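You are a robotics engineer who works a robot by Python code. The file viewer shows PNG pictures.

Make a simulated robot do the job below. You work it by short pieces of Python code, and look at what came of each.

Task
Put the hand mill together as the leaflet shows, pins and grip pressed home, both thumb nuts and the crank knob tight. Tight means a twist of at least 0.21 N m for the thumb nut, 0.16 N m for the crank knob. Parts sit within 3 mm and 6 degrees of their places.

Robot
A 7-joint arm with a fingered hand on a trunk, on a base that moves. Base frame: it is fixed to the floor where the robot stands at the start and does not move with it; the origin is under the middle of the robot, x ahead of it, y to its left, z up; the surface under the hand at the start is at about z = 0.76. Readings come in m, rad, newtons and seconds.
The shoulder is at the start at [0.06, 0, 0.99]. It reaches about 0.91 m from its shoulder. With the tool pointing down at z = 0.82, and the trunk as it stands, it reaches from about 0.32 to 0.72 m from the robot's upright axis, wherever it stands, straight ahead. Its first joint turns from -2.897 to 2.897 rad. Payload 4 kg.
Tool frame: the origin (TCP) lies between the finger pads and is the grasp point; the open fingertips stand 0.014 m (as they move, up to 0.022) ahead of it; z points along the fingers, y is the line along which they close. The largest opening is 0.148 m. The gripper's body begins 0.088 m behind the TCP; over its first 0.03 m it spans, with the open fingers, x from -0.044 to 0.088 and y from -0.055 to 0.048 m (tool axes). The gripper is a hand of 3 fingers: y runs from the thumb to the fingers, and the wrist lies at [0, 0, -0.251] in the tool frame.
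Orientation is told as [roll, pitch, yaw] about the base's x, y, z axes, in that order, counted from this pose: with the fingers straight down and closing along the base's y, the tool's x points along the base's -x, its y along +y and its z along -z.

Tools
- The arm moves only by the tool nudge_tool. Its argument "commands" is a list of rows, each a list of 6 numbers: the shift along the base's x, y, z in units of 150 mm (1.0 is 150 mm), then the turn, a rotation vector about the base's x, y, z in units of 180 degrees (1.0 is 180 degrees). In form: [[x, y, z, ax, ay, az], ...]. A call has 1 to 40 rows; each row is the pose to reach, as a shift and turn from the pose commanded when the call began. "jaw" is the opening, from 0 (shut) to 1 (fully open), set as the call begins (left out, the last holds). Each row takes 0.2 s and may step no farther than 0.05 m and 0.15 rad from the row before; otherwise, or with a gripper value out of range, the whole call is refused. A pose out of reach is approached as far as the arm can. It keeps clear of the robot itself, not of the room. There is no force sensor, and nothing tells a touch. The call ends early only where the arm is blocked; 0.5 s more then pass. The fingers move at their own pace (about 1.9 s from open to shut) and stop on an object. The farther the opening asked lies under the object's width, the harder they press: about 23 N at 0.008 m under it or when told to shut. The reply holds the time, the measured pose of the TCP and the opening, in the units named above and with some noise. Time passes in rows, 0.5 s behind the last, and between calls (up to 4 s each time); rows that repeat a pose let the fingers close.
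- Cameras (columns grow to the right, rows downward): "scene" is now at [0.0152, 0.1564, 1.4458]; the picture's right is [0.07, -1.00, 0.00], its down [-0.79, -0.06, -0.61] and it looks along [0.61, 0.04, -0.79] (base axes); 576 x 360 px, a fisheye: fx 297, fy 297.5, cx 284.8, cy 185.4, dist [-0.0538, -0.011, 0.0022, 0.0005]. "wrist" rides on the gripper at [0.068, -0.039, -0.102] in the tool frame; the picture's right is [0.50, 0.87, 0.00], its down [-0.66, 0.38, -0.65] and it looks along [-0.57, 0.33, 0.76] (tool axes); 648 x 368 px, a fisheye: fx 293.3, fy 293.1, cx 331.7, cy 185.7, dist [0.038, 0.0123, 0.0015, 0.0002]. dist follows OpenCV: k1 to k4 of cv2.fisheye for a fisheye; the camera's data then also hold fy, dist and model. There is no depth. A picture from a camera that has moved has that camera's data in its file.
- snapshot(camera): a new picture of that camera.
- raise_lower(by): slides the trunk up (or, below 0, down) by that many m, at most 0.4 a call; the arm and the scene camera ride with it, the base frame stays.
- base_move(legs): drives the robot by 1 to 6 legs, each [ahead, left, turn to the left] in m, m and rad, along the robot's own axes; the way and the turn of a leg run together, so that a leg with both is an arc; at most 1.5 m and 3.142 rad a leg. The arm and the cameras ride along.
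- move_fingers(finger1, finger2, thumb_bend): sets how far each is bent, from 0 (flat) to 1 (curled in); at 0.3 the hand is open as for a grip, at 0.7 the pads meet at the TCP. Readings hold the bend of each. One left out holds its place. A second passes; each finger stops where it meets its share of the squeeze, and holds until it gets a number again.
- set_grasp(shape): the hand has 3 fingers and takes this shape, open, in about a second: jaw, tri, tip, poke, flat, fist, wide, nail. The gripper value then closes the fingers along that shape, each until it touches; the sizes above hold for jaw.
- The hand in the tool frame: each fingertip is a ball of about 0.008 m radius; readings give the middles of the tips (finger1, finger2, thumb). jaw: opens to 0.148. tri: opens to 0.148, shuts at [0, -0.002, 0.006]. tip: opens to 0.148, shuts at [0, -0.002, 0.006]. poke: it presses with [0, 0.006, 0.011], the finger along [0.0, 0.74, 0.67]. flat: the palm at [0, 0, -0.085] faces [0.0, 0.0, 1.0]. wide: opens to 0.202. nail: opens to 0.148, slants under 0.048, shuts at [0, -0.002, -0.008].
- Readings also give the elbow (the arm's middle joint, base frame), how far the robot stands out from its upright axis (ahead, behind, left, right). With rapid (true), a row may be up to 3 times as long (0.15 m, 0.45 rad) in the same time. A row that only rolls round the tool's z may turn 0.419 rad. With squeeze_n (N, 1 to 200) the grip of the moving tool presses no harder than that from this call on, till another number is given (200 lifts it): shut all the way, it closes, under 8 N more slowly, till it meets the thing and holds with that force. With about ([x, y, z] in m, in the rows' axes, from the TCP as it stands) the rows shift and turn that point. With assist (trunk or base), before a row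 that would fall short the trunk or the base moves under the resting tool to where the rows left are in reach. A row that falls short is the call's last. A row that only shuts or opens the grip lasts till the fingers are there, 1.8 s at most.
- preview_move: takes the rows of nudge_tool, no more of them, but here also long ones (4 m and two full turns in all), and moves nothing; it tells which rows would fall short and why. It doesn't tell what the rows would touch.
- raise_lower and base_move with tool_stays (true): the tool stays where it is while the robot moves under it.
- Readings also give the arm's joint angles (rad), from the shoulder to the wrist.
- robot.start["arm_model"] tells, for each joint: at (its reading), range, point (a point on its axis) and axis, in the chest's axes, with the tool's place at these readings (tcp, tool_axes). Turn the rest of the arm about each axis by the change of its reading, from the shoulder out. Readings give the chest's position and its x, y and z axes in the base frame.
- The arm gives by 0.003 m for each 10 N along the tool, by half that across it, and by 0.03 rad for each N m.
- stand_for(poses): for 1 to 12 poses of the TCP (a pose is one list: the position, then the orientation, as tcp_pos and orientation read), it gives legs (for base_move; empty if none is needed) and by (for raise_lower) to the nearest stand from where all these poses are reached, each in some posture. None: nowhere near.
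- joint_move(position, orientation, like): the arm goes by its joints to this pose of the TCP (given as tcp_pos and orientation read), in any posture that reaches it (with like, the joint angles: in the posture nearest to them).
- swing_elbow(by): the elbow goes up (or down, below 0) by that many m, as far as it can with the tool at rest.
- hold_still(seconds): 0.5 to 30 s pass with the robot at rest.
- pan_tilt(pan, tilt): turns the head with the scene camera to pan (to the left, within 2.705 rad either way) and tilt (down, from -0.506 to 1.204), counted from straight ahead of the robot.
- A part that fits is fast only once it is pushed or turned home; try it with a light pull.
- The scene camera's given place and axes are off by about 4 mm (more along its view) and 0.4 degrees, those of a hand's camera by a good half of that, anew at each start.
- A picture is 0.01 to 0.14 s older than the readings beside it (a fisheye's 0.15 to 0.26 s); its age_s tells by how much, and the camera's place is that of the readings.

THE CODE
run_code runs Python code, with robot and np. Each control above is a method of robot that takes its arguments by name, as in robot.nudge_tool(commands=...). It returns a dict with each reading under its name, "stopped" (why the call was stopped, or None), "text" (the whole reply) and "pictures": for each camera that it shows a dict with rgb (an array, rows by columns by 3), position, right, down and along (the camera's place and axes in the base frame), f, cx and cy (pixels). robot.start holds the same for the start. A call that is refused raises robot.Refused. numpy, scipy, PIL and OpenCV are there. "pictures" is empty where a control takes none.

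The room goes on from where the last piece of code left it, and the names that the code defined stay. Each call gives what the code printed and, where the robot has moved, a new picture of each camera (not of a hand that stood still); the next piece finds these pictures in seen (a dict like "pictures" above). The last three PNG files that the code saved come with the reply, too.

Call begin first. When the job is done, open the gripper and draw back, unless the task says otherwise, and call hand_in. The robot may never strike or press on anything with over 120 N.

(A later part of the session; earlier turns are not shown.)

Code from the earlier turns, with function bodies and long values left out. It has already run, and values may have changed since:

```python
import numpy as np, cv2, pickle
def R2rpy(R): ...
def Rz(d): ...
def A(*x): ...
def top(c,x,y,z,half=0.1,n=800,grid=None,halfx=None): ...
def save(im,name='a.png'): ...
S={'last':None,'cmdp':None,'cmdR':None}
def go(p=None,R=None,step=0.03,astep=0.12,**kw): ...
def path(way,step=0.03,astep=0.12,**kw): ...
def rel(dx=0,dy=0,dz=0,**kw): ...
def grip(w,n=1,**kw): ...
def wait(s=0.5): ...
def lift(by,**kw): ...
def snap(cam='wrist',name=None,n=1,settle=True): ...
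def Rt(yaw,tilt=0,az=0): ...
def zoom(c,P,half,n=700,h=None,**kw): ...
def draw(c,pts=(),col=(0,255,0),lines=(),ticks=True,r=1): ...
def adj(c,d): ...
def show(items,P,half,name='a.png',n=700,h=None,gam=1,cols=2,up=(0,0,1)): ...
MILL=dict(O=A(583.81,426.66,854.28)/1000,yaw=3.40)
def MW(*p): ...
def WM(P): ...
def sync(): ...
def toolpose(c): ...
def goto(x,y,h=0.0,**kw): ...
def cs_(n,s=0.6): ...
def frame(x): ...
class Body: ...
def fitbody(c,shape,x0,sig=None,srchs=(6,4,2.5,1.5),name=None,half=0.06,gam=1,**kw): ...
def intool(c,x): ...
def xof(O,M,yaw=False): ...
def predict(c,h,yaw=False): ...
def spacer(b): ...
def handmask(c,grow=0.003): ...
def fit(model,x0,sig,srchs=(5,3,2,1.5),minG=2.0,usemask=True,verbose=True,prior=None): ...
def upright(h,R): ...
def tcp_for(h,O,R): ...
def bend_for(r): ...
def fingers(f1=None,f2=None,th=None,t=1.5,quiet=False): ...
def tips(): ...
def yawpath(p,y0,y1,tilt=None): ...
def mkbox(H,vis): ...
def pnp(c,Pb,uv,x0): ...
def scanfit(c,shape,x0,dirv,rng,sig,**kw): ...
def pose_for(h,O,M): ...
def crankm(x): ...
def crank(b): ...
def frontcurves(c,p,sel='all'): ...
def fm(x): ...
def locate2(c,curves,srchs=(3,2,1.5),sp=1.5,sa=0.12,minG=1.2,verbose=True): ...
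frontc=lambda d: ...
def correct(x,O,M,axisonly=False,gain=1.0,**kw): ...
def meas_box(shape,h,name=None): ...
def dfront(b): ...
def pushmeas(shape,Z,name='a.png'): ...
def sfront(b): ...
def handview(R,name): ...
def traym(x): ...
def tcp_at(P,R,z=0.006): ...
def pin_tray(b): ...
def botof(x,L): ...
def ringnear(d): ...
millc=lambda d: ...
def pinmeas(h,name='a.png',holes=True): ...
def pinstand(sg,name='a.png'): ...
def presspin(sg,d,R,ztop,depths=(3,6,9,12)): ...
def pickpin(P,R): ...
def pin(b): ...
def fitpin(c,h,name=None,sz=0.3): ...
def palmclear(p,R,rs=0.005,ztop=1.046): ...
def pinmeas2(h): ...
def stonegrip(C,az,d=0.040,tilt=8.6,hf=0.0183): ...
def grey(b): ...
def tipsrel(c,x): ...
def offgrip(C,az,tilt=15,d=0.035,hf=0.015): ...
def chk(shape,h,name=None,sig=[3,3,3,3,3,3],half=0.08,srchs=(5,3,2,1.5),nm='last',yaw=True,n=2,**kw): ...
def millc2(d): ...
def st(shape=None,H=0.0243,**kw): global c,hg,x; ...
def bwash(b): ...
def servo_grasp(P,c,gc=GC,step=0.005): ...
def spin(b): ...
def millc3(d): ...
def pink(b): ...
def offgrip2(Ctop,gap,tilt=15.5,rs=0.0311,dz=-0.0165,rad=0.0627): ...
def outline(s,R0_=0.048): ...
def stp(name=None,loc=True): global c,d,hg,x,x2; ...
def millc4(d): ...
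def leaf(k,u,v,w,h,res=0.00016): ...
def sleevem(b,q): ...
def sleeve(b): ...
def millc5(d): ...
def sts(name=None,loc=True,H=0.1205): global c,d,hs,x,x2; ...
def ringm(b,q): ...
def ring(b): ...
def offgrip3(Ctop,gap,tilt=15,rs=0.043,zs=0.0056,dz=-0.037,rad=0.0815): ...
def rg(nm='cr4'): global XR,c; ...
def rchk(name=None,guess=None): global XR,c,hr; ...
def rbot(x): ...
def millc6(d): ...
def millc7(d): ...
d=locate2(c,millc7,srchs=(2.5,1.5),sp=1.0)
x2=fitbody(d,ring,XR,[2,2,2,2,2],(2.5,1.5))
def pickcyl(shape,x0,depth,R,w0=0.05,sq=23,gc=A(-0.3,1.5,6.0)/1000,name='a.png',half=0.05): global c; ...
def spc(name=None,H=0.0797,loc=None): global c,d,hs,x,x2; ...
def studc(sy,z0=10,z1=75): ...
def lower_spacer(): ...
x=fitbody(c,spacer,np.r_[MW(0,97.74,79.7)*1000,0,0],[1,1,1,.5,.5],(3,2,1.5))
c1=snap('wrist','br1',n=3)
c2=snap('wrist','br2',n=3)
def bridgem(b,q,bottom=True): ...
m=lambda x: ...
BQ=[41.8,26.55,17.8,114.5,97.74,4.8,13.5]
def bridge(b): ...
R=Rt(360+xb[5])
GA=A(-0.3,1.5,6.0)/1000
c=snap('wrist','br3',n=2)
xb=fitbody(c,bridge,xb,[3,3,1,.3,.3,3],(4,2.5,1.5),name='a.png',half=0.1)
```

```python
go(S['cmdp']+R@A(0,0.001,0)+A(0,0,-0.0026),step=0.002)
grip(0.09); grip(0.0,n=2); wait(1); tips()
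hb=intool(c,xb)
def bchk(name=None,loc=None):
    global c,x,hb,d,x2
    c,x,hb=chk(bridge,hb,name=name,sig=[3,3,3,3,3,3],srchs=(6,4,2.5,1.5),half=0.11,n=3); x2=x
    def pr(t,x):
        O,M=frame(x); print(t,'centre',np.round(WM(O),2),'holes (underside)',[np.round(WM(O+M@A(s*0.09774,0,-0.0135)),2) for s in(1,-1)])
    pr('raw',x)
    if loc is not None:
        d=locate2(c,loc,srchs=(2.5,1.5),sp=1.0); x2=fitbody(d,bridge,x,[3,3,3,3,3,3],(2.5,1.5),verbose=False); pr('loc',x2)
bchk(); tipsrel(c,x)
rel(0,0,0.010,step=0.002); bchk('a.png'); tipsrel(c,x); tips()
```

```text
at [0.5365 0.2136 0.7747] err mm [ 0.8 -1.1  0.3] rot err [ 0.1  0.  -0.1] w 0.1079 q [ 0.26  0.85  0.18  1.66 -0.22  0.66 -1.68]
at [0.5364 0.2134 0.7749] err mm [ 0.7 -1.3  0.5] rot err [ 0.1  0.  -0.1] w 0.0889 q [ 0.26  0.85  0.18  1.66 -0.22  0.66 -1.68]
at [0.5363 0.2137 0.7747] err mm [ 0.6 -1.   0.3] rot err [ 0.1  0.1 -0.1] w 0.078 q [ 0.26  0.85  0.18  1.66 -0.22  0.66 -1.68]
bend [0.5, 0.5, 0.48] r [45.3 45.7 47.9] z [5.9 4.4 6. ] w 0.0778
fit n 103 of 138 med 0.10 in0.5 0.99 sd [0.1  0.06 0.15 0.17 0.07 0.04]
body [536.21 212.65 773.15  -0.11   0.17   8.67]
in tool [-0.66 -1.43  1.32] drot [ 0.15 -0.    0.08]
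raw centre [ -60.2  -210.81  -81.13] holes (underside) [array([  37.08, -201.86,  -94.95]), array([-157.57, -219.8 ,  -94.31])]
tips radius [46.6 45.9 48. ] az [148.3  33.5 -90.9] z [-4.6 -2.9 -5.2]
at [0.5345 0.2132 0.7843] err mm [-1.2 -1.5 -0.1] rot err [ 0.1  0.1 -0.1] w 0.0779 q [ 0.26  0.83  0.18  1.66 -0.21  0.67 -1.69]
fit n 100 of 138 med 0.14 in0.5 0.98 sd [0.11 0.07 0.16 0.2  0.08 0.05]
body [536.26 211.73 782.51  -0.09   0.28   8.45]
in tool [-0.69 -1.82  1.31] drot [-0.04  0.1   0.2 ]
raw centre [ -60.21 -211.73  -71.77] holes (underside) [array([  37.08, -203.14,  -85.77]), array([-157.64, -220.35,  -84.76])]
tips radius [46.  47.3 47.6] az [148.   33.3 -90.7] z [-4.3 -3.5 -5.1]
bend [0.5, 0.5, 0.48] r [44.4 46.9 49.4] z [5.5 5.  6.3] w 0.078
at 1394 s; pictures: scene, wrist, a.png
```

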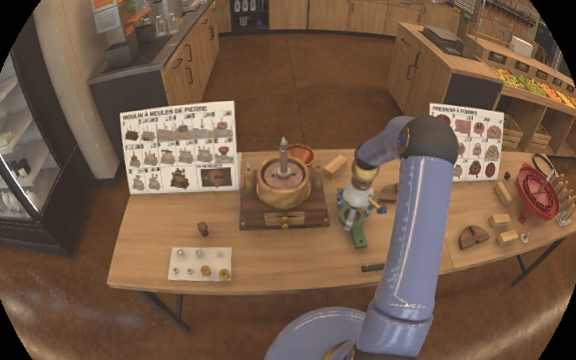

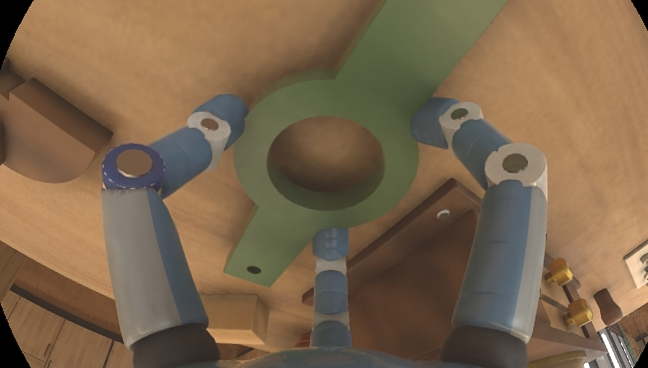

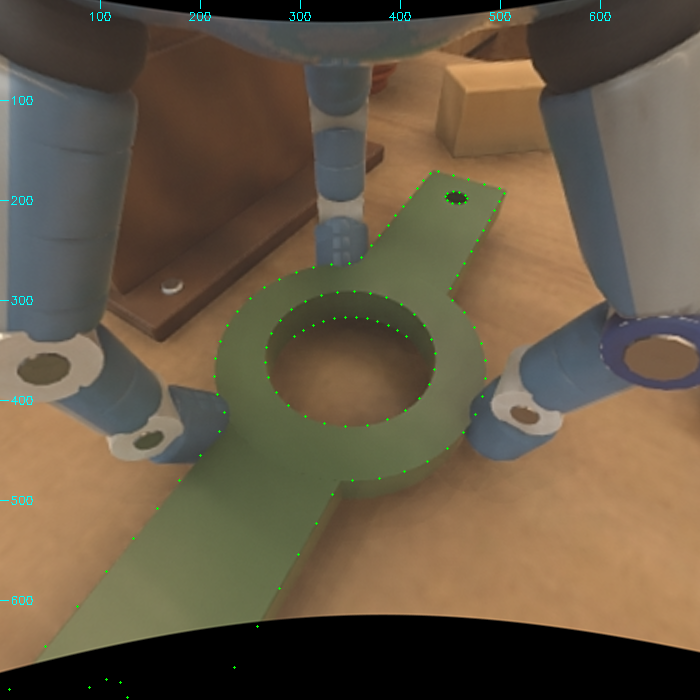

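```python
go(A(0.525,0.20,1.02),step=0.02); lift(0.07); bchk()
Mb=Rz(MILL['yaw']-90)
p1,R1=pose_for(hb,MW(0,0,191+15+13.5),Mb); print(p1,np.degrees(R2rpy(R1)))
path([(A(0.53,0.28,p1[2]+0.005),R1),(p1,R1)],step=0.02,astep=0.1); bchk()
correct(x,MW(0,0,109.2+10+13.5),Mb,step=0.008)
def millc8(d):
    b=Body(d,MILL['O'],Rz(MILL['yaw']))
    return [b.near(5.33,79.57,55,20)]+b.sil(138,153,10.8,8)+[b.seg((-82.68,-110,0),(-82.68,110,0),20)]+b.sil(10,75,11.85,10,cy=-97.74)
bchk('a.png',loc=millc8)
show([(d,millc8(d)+bridge(Body(d,*frame(x2))))],MW(0,0,80),0.15,'b.png',1100)
```

```text
at [0.5243 0.1965 1.0189] err mm [-0.7 -3.5 -1.1] rot err [ 0.1  0.  -0.1] w 0.0778 q [ 0.33  0.44  0.23  1.51 -0.1   1.2  -1.8 ]
t 1398.5 tcp [0.5249, 0.1967, 1.0892] rpy [0.1 0.1 8.6] w 0.0781 bend [0.5, 0.5, 0.48] q [ 0.32  0.44  0.23  1.51 -0.1   1.21 -1.8 ] stop None
fit n 101 of 138 med 0.15 in0.5 0.96 sd [0.11 0.07 0.15 0.17 0.07 0.05]
body [ 525.8   194.62 1087.7     0.13    0.19    8.76]
in tool [-1.   -2.44  1.39] drot [-0.16 -0.12 -0.31]
raw centre [ -71.66 -228.19  233.42] holes (underside) [array([  25.6 , -219.03,  219.63]), array([-169.02, -237.29,  220.21])]
[0.5862 0.4278 1.0752] [  0.0095  -0.0781 -86.6954]
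at [0.5864 0.4282 1.0775] err mm [0.2 0.4 2.3] rot err [-0.3  0.   0. ] w 0.0782 q [-0.28  0.7   0.    1.1  -0.01  1.34  0.22]
fit n 98 of 138 med 0.13 in0.5 0.92 sd [0.07 0.12 0.16 0.08 0.16 0.05]
body [ 583.5   427.11 1074.1    -0.11   -0.4   -85.9 ]
in tool [-1.56 -2.75  1.81] drot [-0.4  -0.02 -0.54]
raw centre [ -0.29   0.47 219.82] holes (underside) [array([  0.99, -97.29, 206.56]), array([ -1.38,  98.17, 206.08])]
at [0.5861 0.4262 0.9886] err mm [-0.4 -1.1  0.6] rot err [-0.3  0.2  0.2] w 0.0782 q [-0.27  0.78  0.    1.24 -0.    1.13  0.23]
fit n 91 of 138 med 0.20 in0.5 0.89 sd [0.07 0.13 0.16 0.09 0.19 0.06]
body [583.25 425.79 986.42  -0.28   0.13 -86.87]
in tool [-1.76 -3.22  1.74] drot [-0.01 -0.12  0.37]
raw centre [ -0.61  -0.83 132.14] holes (underside) [array([ -1.1 , -98.63, 119.1 ]), array([ -0.2 ,  96.84, 118.18])]
fit n 32 of 76 med 0.32 in0.5 0.69 sd [0.28 0.33 0.91 0.12 0.09 0.12]
camera correction [ 0.36 -0.59 -0.14 -0.03 -0.06  0.02]
body [583.71 425.21 986.43  -0.26   0.08 -86.82]
loc centre [ -0.19  -1.44 132.15] holes (underside) [array([ -0.58, -99.24, 119.09]), array([  0.16,  96.24, 118.21])]
at 1408 s; pictures: scene, wrist, a.png, b.png
```

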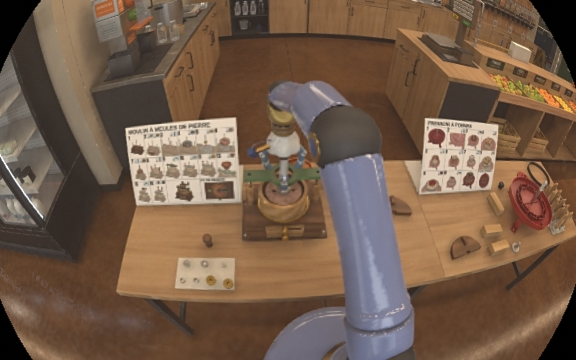

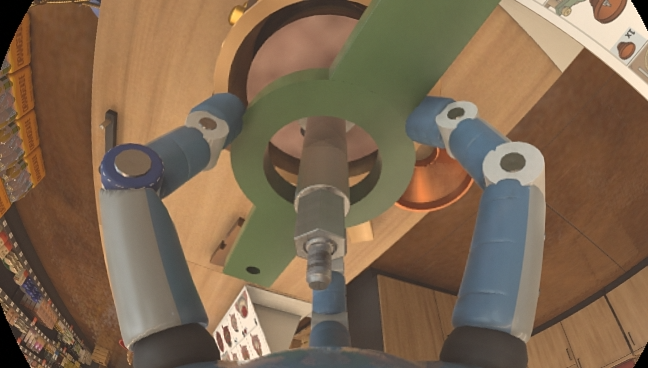

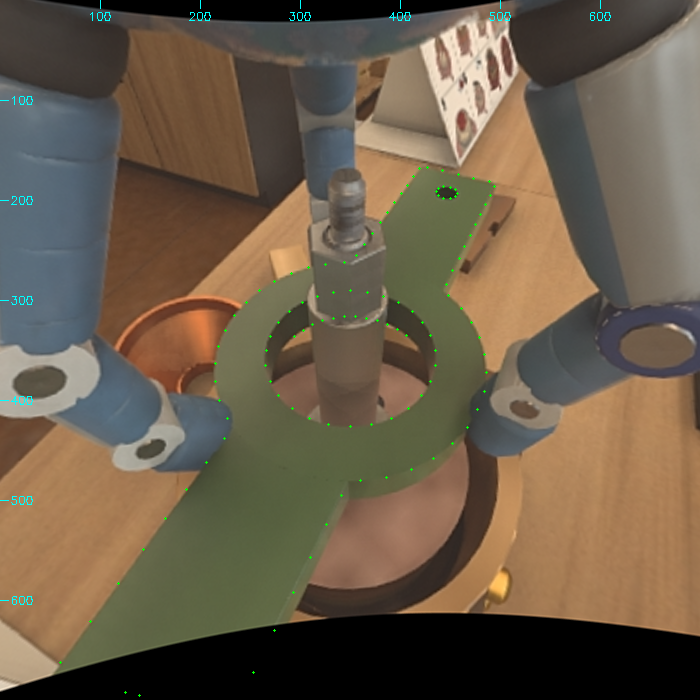

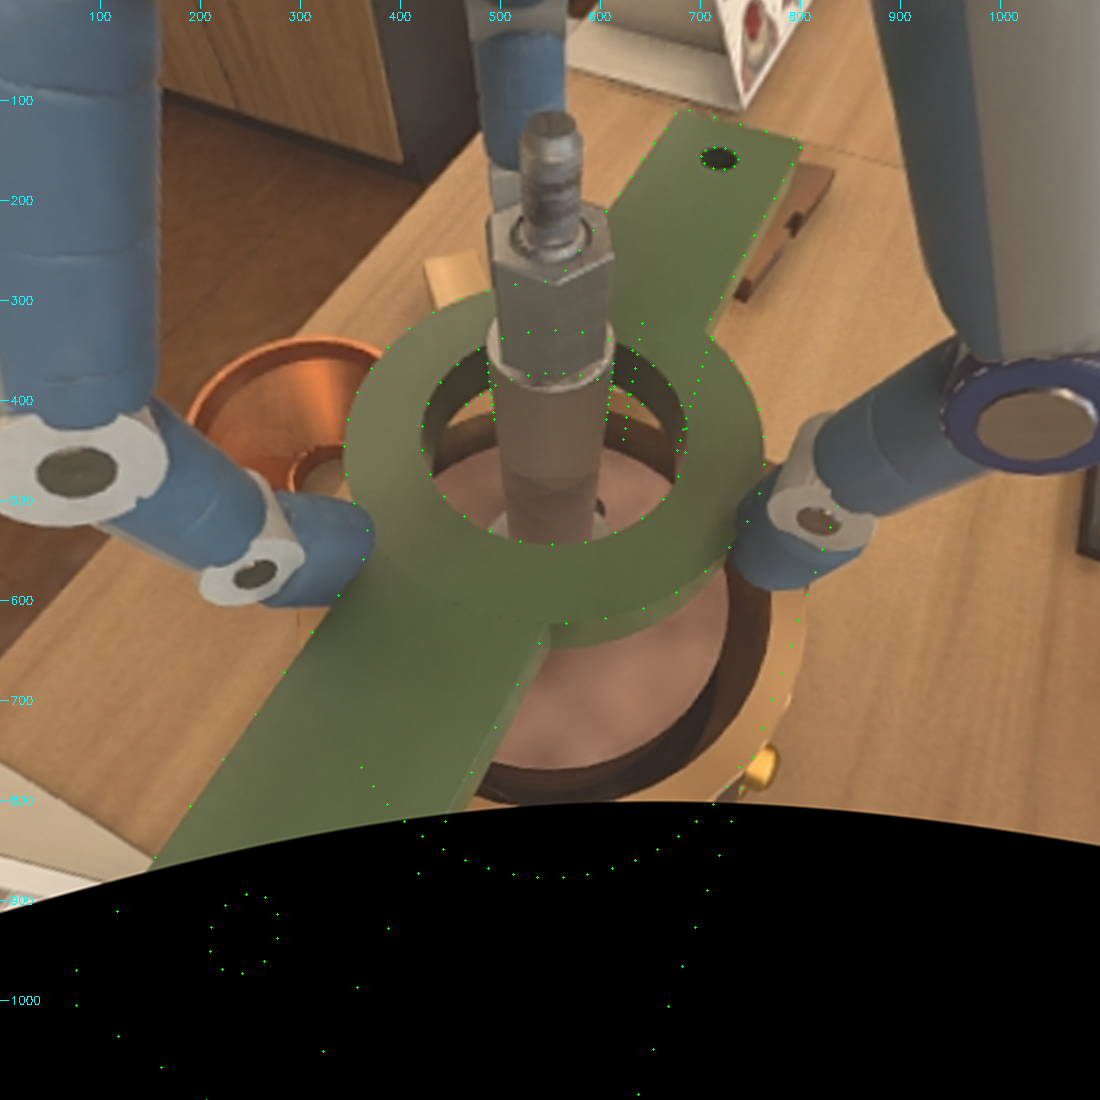

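```python
def millc9(d):
    b=Body(d,MILL['O'],Rz(MILL['yaw']))
    return b.sil(179,188,3.9,8)+[b.far(191,3.05,80,8),b.near(55.2,54.73,35,14)]
d=locate2(c,millc9,srchs=(3,2,1.5),sp=1.0); x2=fitbody(d,bridge,x,[3,3,3,3,3,3],(2.5,1.5),verbose=False); print(WM(x2[:3]/1000))
save([draw(zoom(k,MW(0,0,180),0.02,700),millc9(k)) for k in(c,d)],'a.png')
correct((x+x2)/2,MW(0,0,109.2+3+13.5),Mb,step=0.003)
bchk(loc=millc9)
s=snap('scene','s',n=4); save([draw(zoom(s,MW(0,y,105),0.035,700),[]) for y in(97.7,-97.7)],'b.png')
```

```text
fit n 34 of 38 med 0.19 in0.5 0.97 sd [0.29 0.33 0.09 0.1  0.1  0.17]
camera correction [0.08 0.33 0.59 0.01 0.08 0.01]
body [583.2  426.15 986.94  -0.28   0.22 -86.86]
[ -0.6406  -0.4776 132.6565]
at [0.586 0.427 0.984] err mm [-1.1 -1.   2.6] rot err [-0.1  0.3 -0. ] w 0.0782 q [-0.27  0.78  0.    1.25  0.    1.12  0.22]
fit n 90 of 138 med 0.17 in0.5 0.86 sd [0.07 0.12 0.16 0.08 0.19 0.05]
body [583.39 426.19 981.08   0.39   0.72 -86.91]
in tool [-1.45 -3.09  1.41] drot [0.54 0.22 0.08]
raw centre [ -0.45  -0.44 126.8 ] holes (underside) [array([ -1.14, -98.07, 112.57]), array([ -0.08,  97.4 , 114.04])]
fit n 34 of 38 med 0.13 in0.5 0.91 sd [0.28 0.32 0.1  0.1  0.09 0.17]
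camera correction [-0.91  1.15 -0.02  0.    0.06 -0.01]
body [582.37 427.33 981.04   0.41   0.81 -86.9 ]
loc centre [ -1.4    0.75 126.76] holes (underside) [array([ -2.1 , -96.88, 112.49]), array([ -1.07,  98.6 , 114.03])]
at 1410 s; pictures: scene, wrist, a.png, b.png
```

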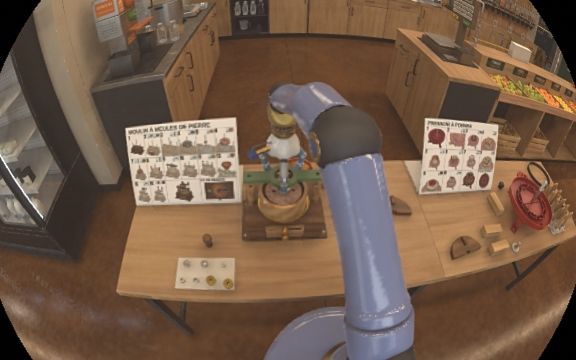

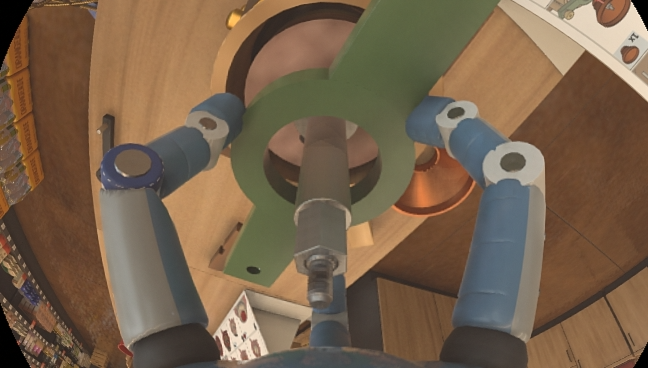

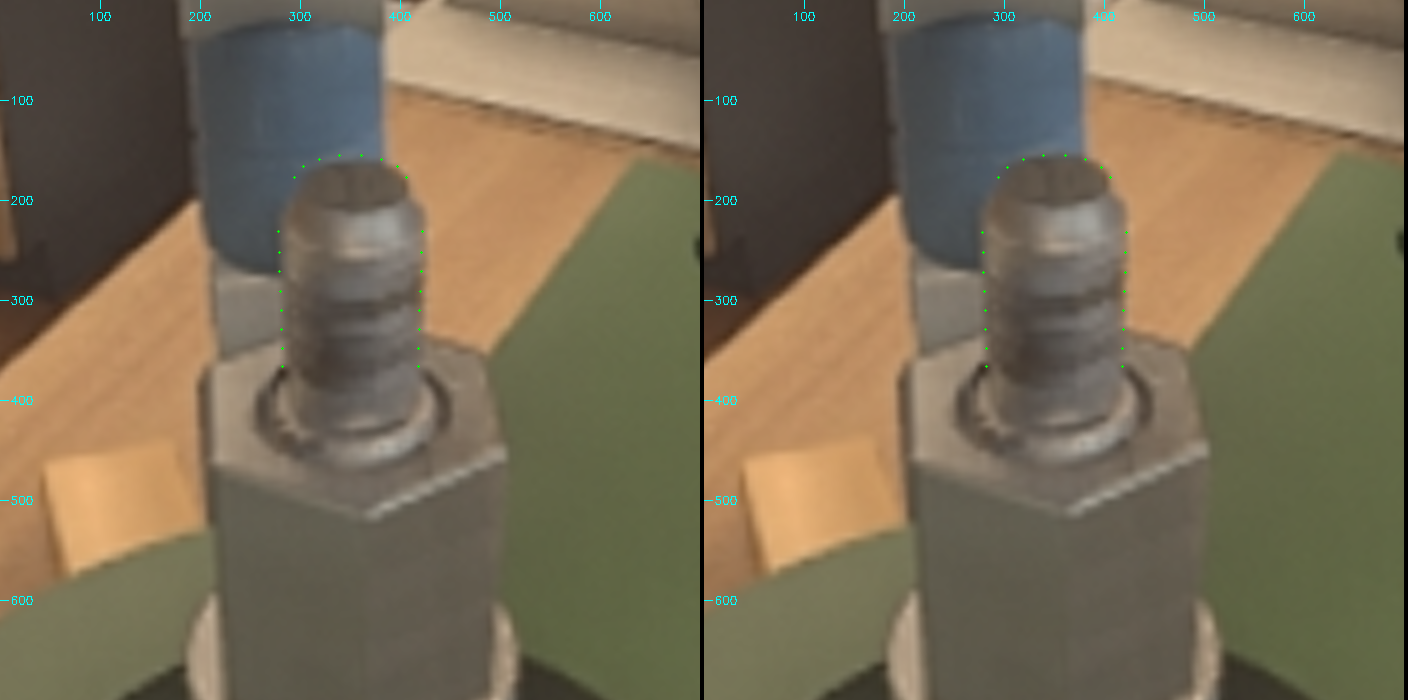

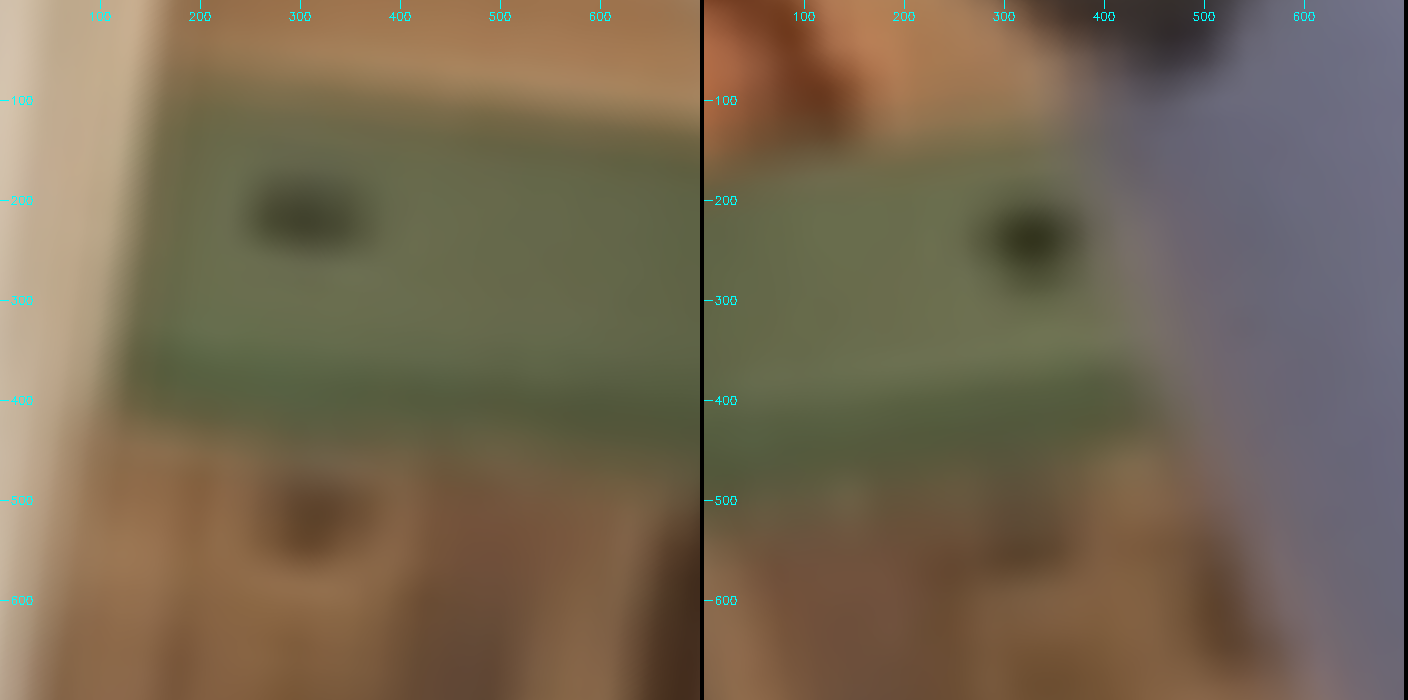

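```python
xm=(x+x2)/2; xm[3:5]*=0.7
correct(xm,MW(0,0,109.2+3+13.5),Mb,step=0.003)
bchk(loc=millc9)
```

```text
at [0.5877 0.4285 0.9816] err mm [-0.3  0.6  1.3] rot err [-0.1  0.1  0.2] w 0.0782 q [-0.27  0.78  0.    1.26 -0.    1.1   0.22]
fit n 89 of 138 med 0.21 in0.5 0.91 sd [0.07 0.13 0.16 0.08 0.18 0.05]
body [584.13 426.57 979.36   0.1   -0.57 -86.11]
in tool [-1.6  -3.29  1.64] drot [-0.47 -0.06 -0.28]
raw centre [  0.32  -0.11 125.08] holes (underside) [array([  1.29, -97.83, 111.48]), array([ -0.38,  97.65, 111.69])]
fit n 35 of 38 med 0.15 in0.5 0.97 sd [0.28 0.31 0.1  0.1  0.09 0.17]
camera correction [-0.25  0.62  0.83 -0.04  0.05  0.  ]
body [583.8  427.09 980.18   0.06  -0.56 -86.11]
loc centre [  0.02   0.43 125.9 ] holes (underside) [array([  0.98, -97.3 , 112.37]), array([ -0.69,  98.17, 112.44])]
at 1411 s; pictures: scene, wrist
```

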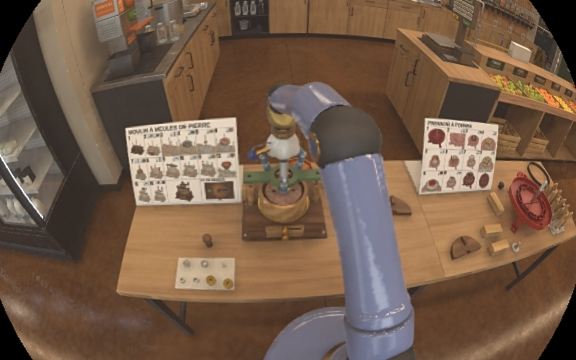

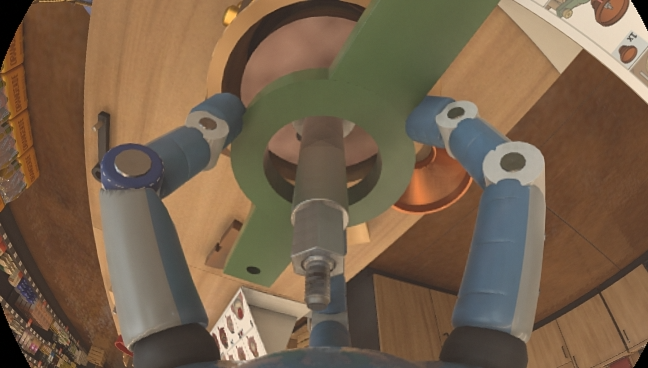

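```python
go(S['cmdp']+A(-0.0003,0,-0.001),Rz(-0.3)@S['cmdR'],step=0.001)
rel(0,0,-0.008,step=0.001); bchk('a.png')
```

```text
at [0.5894 0.4266 0.9812] err mm [ 1.7 -1.3  1.9] rot err [-0.1 -0.   0.1] w 0.0782 q [-0.27  0.78  0.    1.27 -0.    1.09  0.22]
at [0.5889 0.4275 0.9736] err mm [ 1.2 -0.4  2.3] rot err [-0.1 -0.   0. ] w 0.0782 q [-0.27  0.79  0.    1.27 -0.    1.08  0.23]
fit n 83 of 138 med 0.15 in0.5 0.95 sd [0.08 0.15 0.17 0.08 0.22 0.06]
body [583.76 426.99 970.73   0.1   -0.49 -86.51]
in tool [-1.36 -3.43  1.54] drot [ 0.13  0.01 -0.12]
raw centre [ -0.03   0.33 116.45] holes (underside) [array([  0.24, -97.39, 102.83]), array([ -0.07,  98.09, 103.08])]
at 1414 s; pictures: scene, wrist, a.png
```

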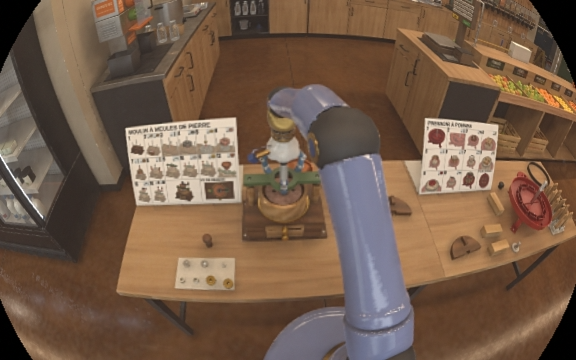

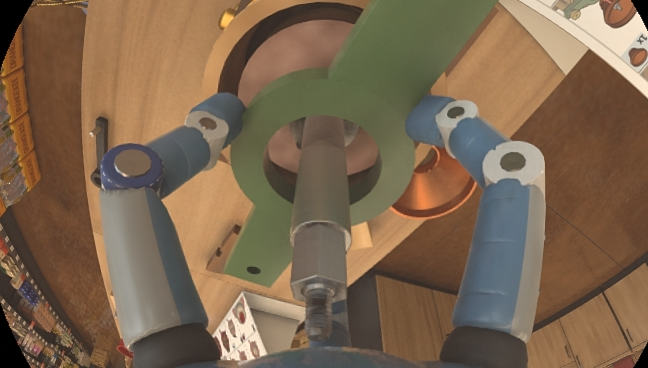

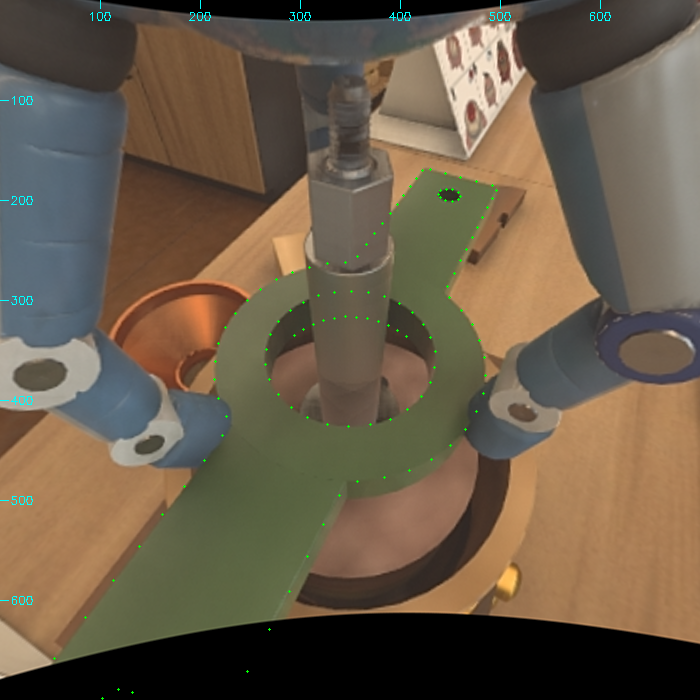

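```python
p,_=toolpose(c); dz=(1.0453+0.002-0.085)-p[2]; print(dz)
rel(0,0,dz,step=0.002); bchk(); print(toolpose(c)[0])
```

```text
-0.009993060675206333
at [0.5879 0.4282 0.9629] err mm [0.2 0.3 1.6] rot err [-0.3  0.1 -0.1] w 0.0788 q [-0.28  0.8   0.    1.28 -0.    1.06  0.23]
fit n 87 of 138 med 0.18 in0.5 0.89 sd [0.08 0.12 0.16 0.09 0.2  0.06]
body [584.52 427.12 960.7   -0.09  -0.39 -86.58]
in tool [-1.51 -3.69  1.65] drot [-0.01 -0.1  -0.06]
raw centre [  0.74   0.42 106.42] holes (underside) [array([  0.87, -97.35,  93.12]), array([ 0.8 , 98.13, 92.72])]
[0.5881 0.4288 0.9624]
at 1416 s; pictures: scene, wrist
```

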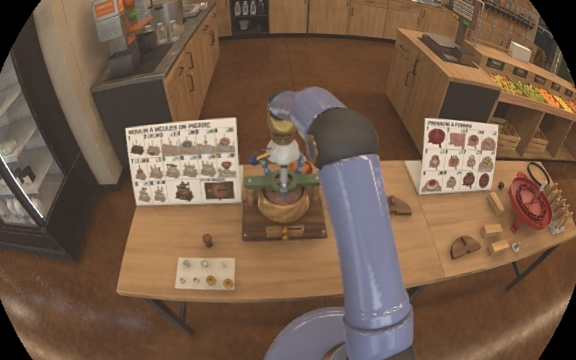

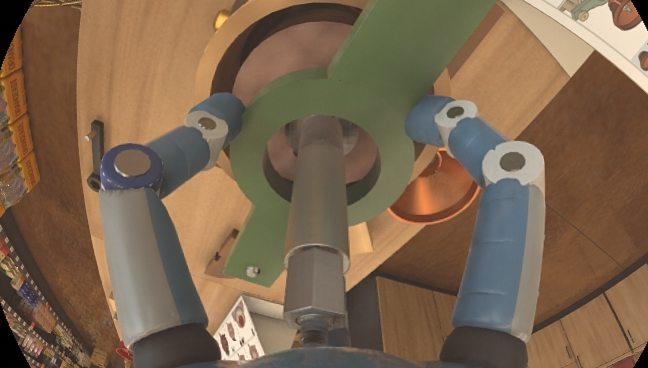

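```python
grip(0.083); wait(0.5); grip(0.087); grip(0.10); wait(0.5)
rel(0,0,0.03,step=0.008)
c=snap('wrist','brdone',n=3); XB=fitbody(c,bridge,np.r_[MW(0,0,93.7)*1000,0,0,-86.6],[2,2,3,2,2,2],(5,3,2,1.5),name='a.png',half=0.12); O,M=frame(XB); print(WM(O),[np.round(WM(O+M@A(s*0.09774,0,-0.0135)),2) for s in(1,-1)])
```

```text
at [0.5883 0.4284 0.9628] err mm [0.6 0.5 1.5] rot err [-0.1  0.   0. ] w 0.0833 q [-0.27  0.8   0.    1.28 -0.    1.05  0.23]
at [0.5881 0.4283 0.9626] err mm [0.4 0.4 1.3] rot err [-0.1  0.   0. ] w 0.0859 q [-0.27  0.8   0.    1.28 -0.    1.05  0.23]
at [0.5881 0.4284 0.9626] err mm [0.4 0.5 1.3] rot err [-0.1  0.   0. ] w 0.0968 q [-0.27  0.8   0.    1.28 -0.    1.05  0.23]
at [0.5881 0.4262 0.9926] err mm [ 0.4 -1.7  1.3] rot err [-0.1  0.   0. ] w 0.0968 q [-0.27  0.76  0.    1.25 -0.    1.12  0.23]
fit n 92 of 138 med 0.17 in0.5 0.87 sd [0.07 0.12 0.22 0.14 0.26 0.06]
body [583.28 424.77 948.     0.08  -0.12 -86.69]
[-0.6367 -1.8601 93.7244] [array([ -0.76, -99.58,  80.1 ]), array([-0.46, 95.9 , 80.35])]
at 1421 s; pictures: scene, wrist, a.png
```

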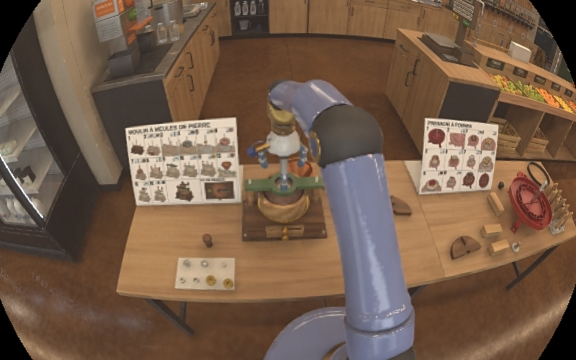

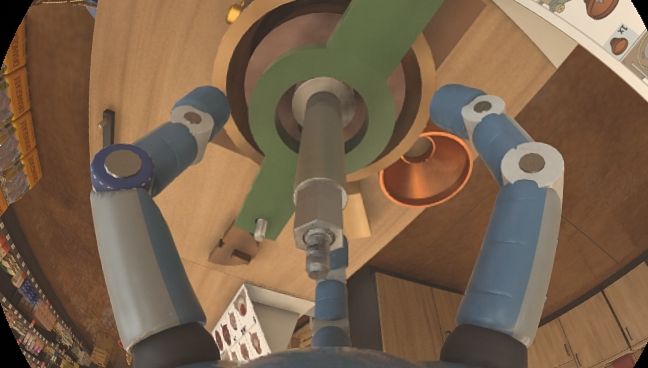

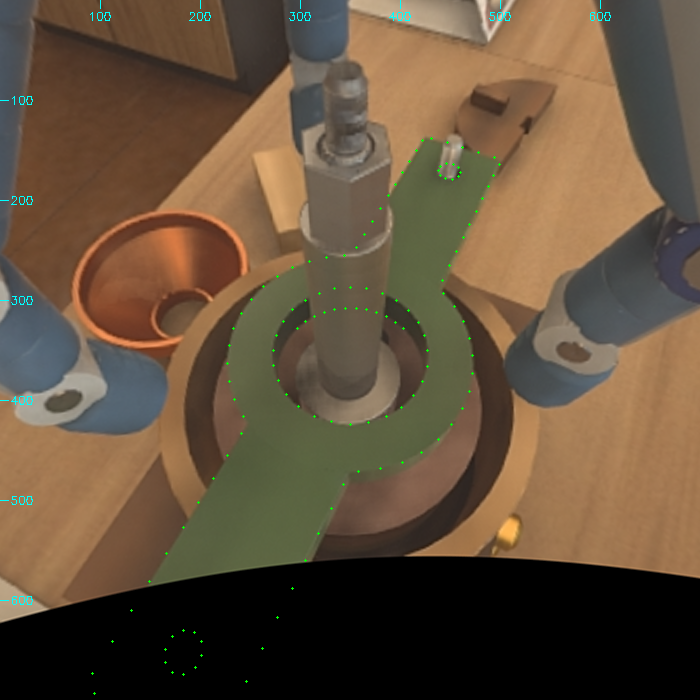

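```python
p=S['cmdp'].copy(); p[2]=1.085; go(p,step=0.02)
go(A(0.45,0.40,1.08),Rt(310)); grip(0.046)
goto(-0.01,0.53); lift(-0.05)
R=Rt(363.4)
path([(A(0.40,0.67,0.95),R),(A(0.3978,0.6713,0.81),R)])
c=snap('wrist','wb0',n=3)
m=lambda x:[(c,(lambda b:[b.circ(0,x[5],24),b.circ(0,x[6],12)])(Body(c,*frame(x[:5]))))]
xw=fit(m,[397.8,671.3,777.3,0,0,12.1,4.7],[3,3,0.1,.1,.1,1,1],(4,2.5,1.5)); print(xw)
show(m(xw),xw[:3]/1000,0.022,'a.png')
```

```text
at [0.5869 0.4291 1.0866] err mm [-0.8  1.2  1.6] rot err [-0.1  0.   0. ] w 0.0969 q [-0.28  0.69  0.    1.09 -0.    1.36  0.23]
at [0.4495 0.4016 1.082 ] err mm [-0.5  1.6  2. ] rot err [-0.  -0.4  0.2] w 0.0969 q [-0.19  0.26  0.13  1.78 -0.04  1.09 -0.36]
at [0.4496 0.4015 1.082 ] err mm [-0.4  1.5  2. ] rot err [-0.  -0.2  0.2] w 0.0445 q [-0.19  0.26  0.13  1.78 -0.04  1.1  -0.36]
t 1428.1 tcp [0.4625, 0.6536, 1.0829] rpy [  0.2  -0.2 -49.8] w 0.045 bend [0.58, 0.58, 0.58] q [-0.19  0.26  0.13  1.78 -0.04  1.1  -0.36] stop None
[-0.0089, 0.5211, 0.0]
t 1429.7 tcp [0.4625, 0.6528, 1.0327] rpy [  0.2  -0.2 -49.8] w 0.045 bend [0.58, 0.58, 0.58] q [-0.19  0.27  0.13  1.78 -0.04  1.1  -0.36] stop None
at [0.398  0.6692 0.8116] err mm [ 0.2 -2.1  1.6] rot err [-0.1 -0.3  0. ] w 0.045 q [-0.24  0.58  0.19  2.17 -0.27  0.4  -0.99]
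fit n 36 of 36 med 0.15 in0.5 0.89 sd [0.09 0.07 0.1  0.1  0.1  0.06]
[397.7061 670.5554 777.2996   0.0044  -0.0058  12.0725   4.5133]
at 1433 s; pictures: scene, wrist, a.png
```

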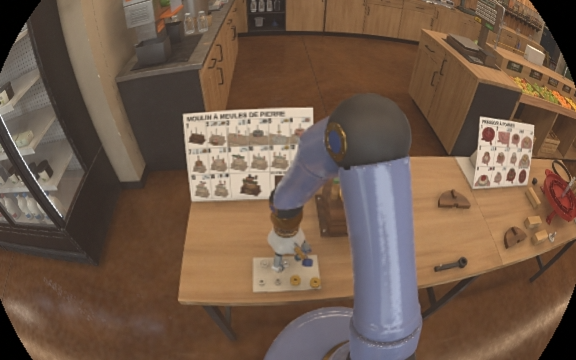

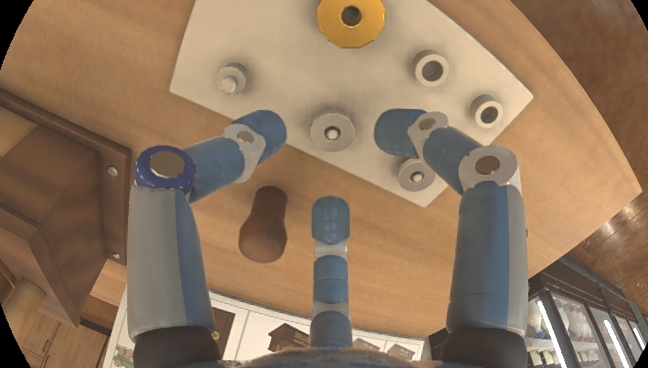

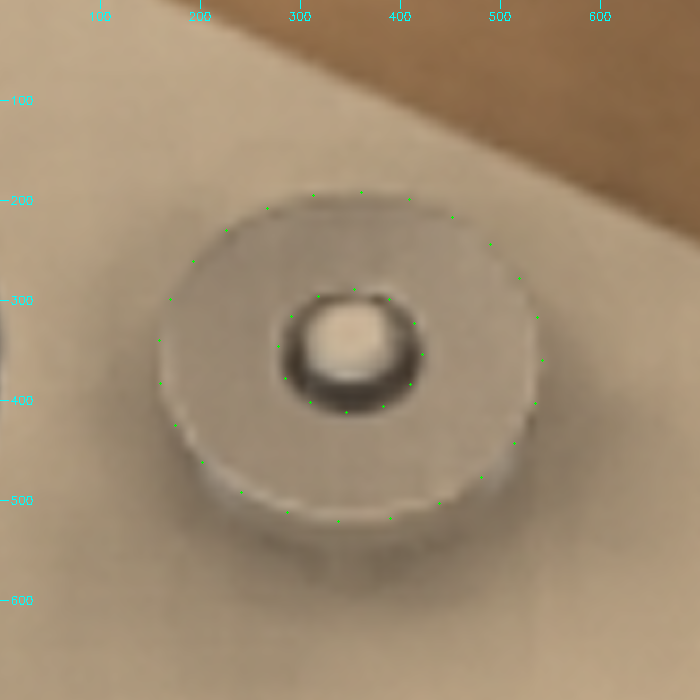

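```python
def swash(b): return [b.circ(0,12.07,24),b.circ(0,4.52,12)]
GS=A(0.0,1.0,5.5)/1000
def pickflat(shape,x0,depth,w1,sq=8,name='a.png'):
    global c
    x=np.array(x0,float); sig=[3,3,0.3,.1,.1]+[10]*(len(x)-5)
    for it in range(3):
        c=snap('wrist','pf',n=3); x=fitbody(c,shape,x,sig,(4,2.5,1.5),verbose=False); x[2]=x0[2]
        p,R_=toolpose(c); e=x[:3]/1000+A(0,0,-depth)-(p+R_@GS)
        if np.linalg.norm(e)<0.0007: break
        servo_grasp(x[:3]/1000+A(0,0,-depth),c,GS,step=0.008)
    grip(w1); grip(0.0,n=3,squeeze_n=sq); wait(1); tips()
    c=snap('wrist','pf2',n=3); x=fitbody(c,shape,x,[2,2,0.3,3,3]+[10]*(len(x)-5),(3,2,1.5)); h=intool(c,x); print('in tool',h[0]*1000)
    rel(0,0,0.012,step=0.003); rel(0,0,0.02,step=0.008)
    c,x,h=chk(shape,h,name=name,sig=[2,2,0.4,4,4]+[10]*(len(x)-5),half=0.028,srchs=(4,2.5,1.5),yaw=len(x)>5,n=3); tips()
    return x,h
xw,hw=pickflat(swash,np.r_[xw[:2],777.3,0,0],0.0018,0.030)
```

```text
body [397.71 670.59 777.27   0.    -0.01]
shift [ -0.1    0.23 -29.75]
at [0.3969 0.6702 0.7825] err mm [-0.8 -1.3  2.2] rot err [-0.1 -0.3  0. ] w 0.045 q [-0.27  0.66  0.15  2.16 -0.3   0.34 -0.96]
body [396.72 671.4  777.1   -0.     0.  ]
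at [0.3972 0.6727 0.7812] err mm [-0.5  1.2  0.9] rot err [-0.1 -0.3  0. ] w 0.03 q [-0.27  0.66  0.15  2.16 -0.3   0.33 -0.96]
at [0.3972 0.6729 0.7813] err mm [-0.5  1.4  1. ] rot err [-0.1 -0.3  0. ] w 0.0202 q [-0.27  0.66  0.15  2.16 -0.3   0.33 -0.96]
bend [0.65, 0.65, 0.65] r [17.6 17.5 17.1] z [6.1 4.9 4.9] w 0.0202
fit n 10 of 36 med 0.17 in0.5 0.70 sd [0.22 0.18 0.3  2.08 1.11]
body [397.1  670.53 777.29  -0.57   0.55]
in tool [ 0.0901 -2.0347  3.3295]
at [0.398  0.671  0.7928] err mm [ 0.3 -0.5  0.5] rot err [-0.1 -0.3  0. ] w 0.0202 q [-0.26  0.63  0.17  2.16 -0.29  0.36 -0.97]
at [0.3977 0.6707 0.8126] err mm [ 0.  -0.8  0.3] rot err [-0.1 -0.3  0. ] w 0.0202 q [-0.24  0.58  0.19  2.17 -0.27  0.41 -0.98]
fit n 10 of 36 med 0.36 in0.5 0.70 sd [0.29 0.24 0.39 2.04 1.44]
body [398.03 670.94 808.22  -0.07   2.96]
in tool [ 0.2  -0.73  3.33] drot [-0.62  2.43 -0.03]
bend [0.65, 0.65, 0.65] r [17.  17.4 17.1] z [6.5 6.3 4.9] w 0.0202
at 1443 s; pictures: scene, wrist, a.png
```

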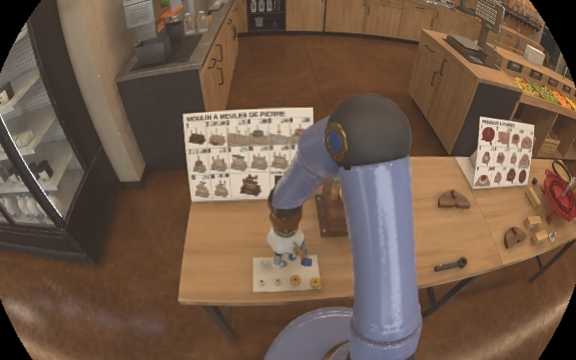

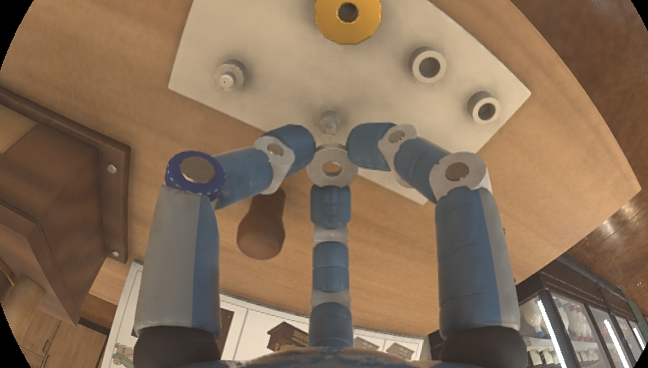

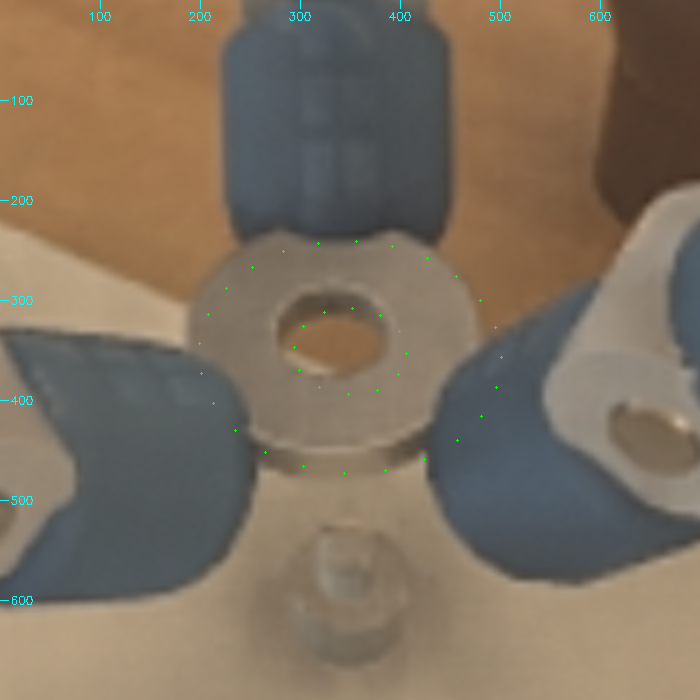

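```python
def heldflat(Ro,Ri,T=None):
    def f(b):
        cv=[b.circ(0,Ri,16),b.arc(0,Ro,b.az-18,b.az+18,6),b.arc(0,Ro,b.az+102,b.az+145,7),b.arc(0,Ro,b.az-145,b.az-102,7)]
        if T: cv+=[b.arc(-T,Ro,b.az-16,b.az+16,5)]
        return cv
    return f
swash2=heldflat(12.07,4.52,3.6)
hw=(A(-0.3,1.0,3.4)/1000,R.T@np.eye(3))
c,xw,hw=chk(swash2,hw,name='a.png',sig=[2,2,0.3,3,3],half=0.028,srchs=(4,2.5,1.5),yaw=False,n=3,usemask=False)
```

```text
fit n 41 of 41 med 0.18 in0.5 0.93 sd [0.2  0.14 0.28 0.82 0.64]
body [398.87 673.18 808.07   0.4    1.74]
in tool [-0.77  1.46  3.47] drot [-0.62  2.01  0.06]
at 1444 s; pictures: scene, wrist, a.png
```

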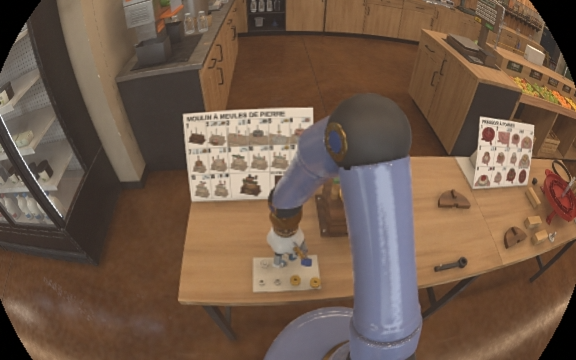

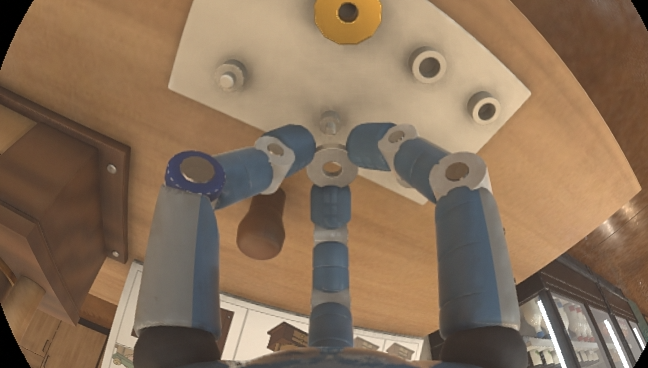

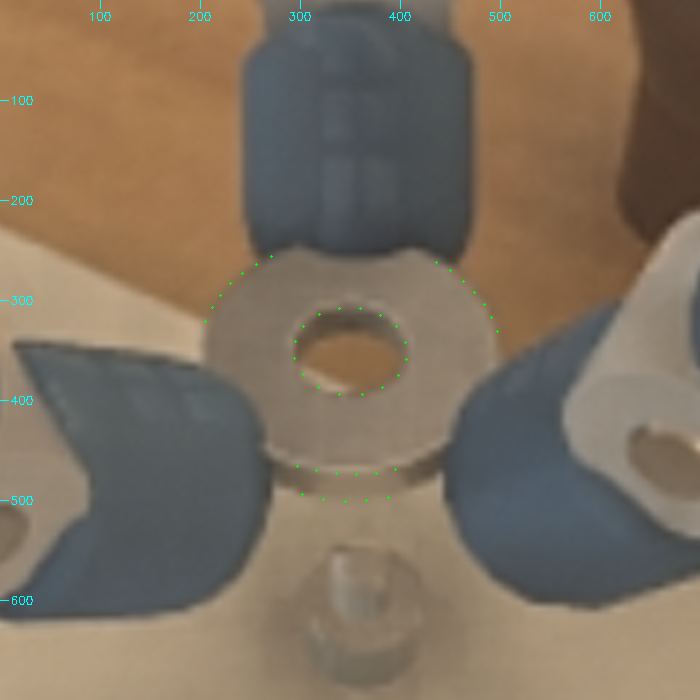

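```python
ZS=109.2
def studtop(d,sy):
    b=Body(d,MW(0,sy*97.74,0),Rz(MILL['yaw']))
    return [b.circ(ZS,3.05,12)]+b.sil(96,106.5,3.9,6)
def brend(b,sy):
    s=-sy; Ro,Ri,hw_,L,hx,hr_,T=BQ
    return [b.seg((s*L,-hw_+2,0),(s*L,hw_-2,0),10)]+[b.seg((s*45,t*hw_,0),(s*(L-2),t*hw_,0),16) for t in(1,-1)]+[b.circ(0,Ri,20)]
Ru=R
p1=tcp_for(hw,MW(0,-97.74,ZS+3.6+25),Ru)
path([(A(0.42,0.62,1.0),Ru),(A(0.45,0.33,1.02),Ru),(p1+A(0,0,0.02),Ru),(p1,Ru,0.01)])
c=snap('wrist','ws1',n=3)
m=lambda x:[(c,studtop(adj(c,np.r_[-x[:3],0,0,0]),-1))]
d=locate2(c,lambda d:studtop(d,-1),srchs=(4,2.5,1.5),sp=1.5,sa=0.01)
XBl=fitbody(d,lambda b:brend(b,-1),XB,[2,2,0.3,.2,.2,.3],(4,2.5,1.5)); print(WM(XBl[:3]/1000))
show([(d,studtop(d,-1)+brend(Body(d,*frame(XBl)),-1))],MW(0,-85,100),0.06,'a.png',1000)
```

```text
at [0.5901 0.3268 0.9967] err mm [ 1.2 -0.8  1.1] rot err [-0.   0.2  0.2] w 0.0206 q [ 0.4   0.73  0.08  1.14 -0.06  1.27 -1.95]
fit n 24 of 24 med 0.17 in0.5 0.96 sd [0.57 0.38 1.12 0.01 0.01 0.01]
camera correction [-1.07  0.   -0.18 -0.    0.    0.  ]
fit n 25 of 62 med 0.07 in0.5 0.92 sd [0.37 0.12 0.3  0.2  0.2  0.23]
body [583.58 423.77 948.     0.08  -0.12 -86.59]
[-0.3967 -2.8748 93.7161]
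at 1449 s; pictures: scene, wrist, a.png
```

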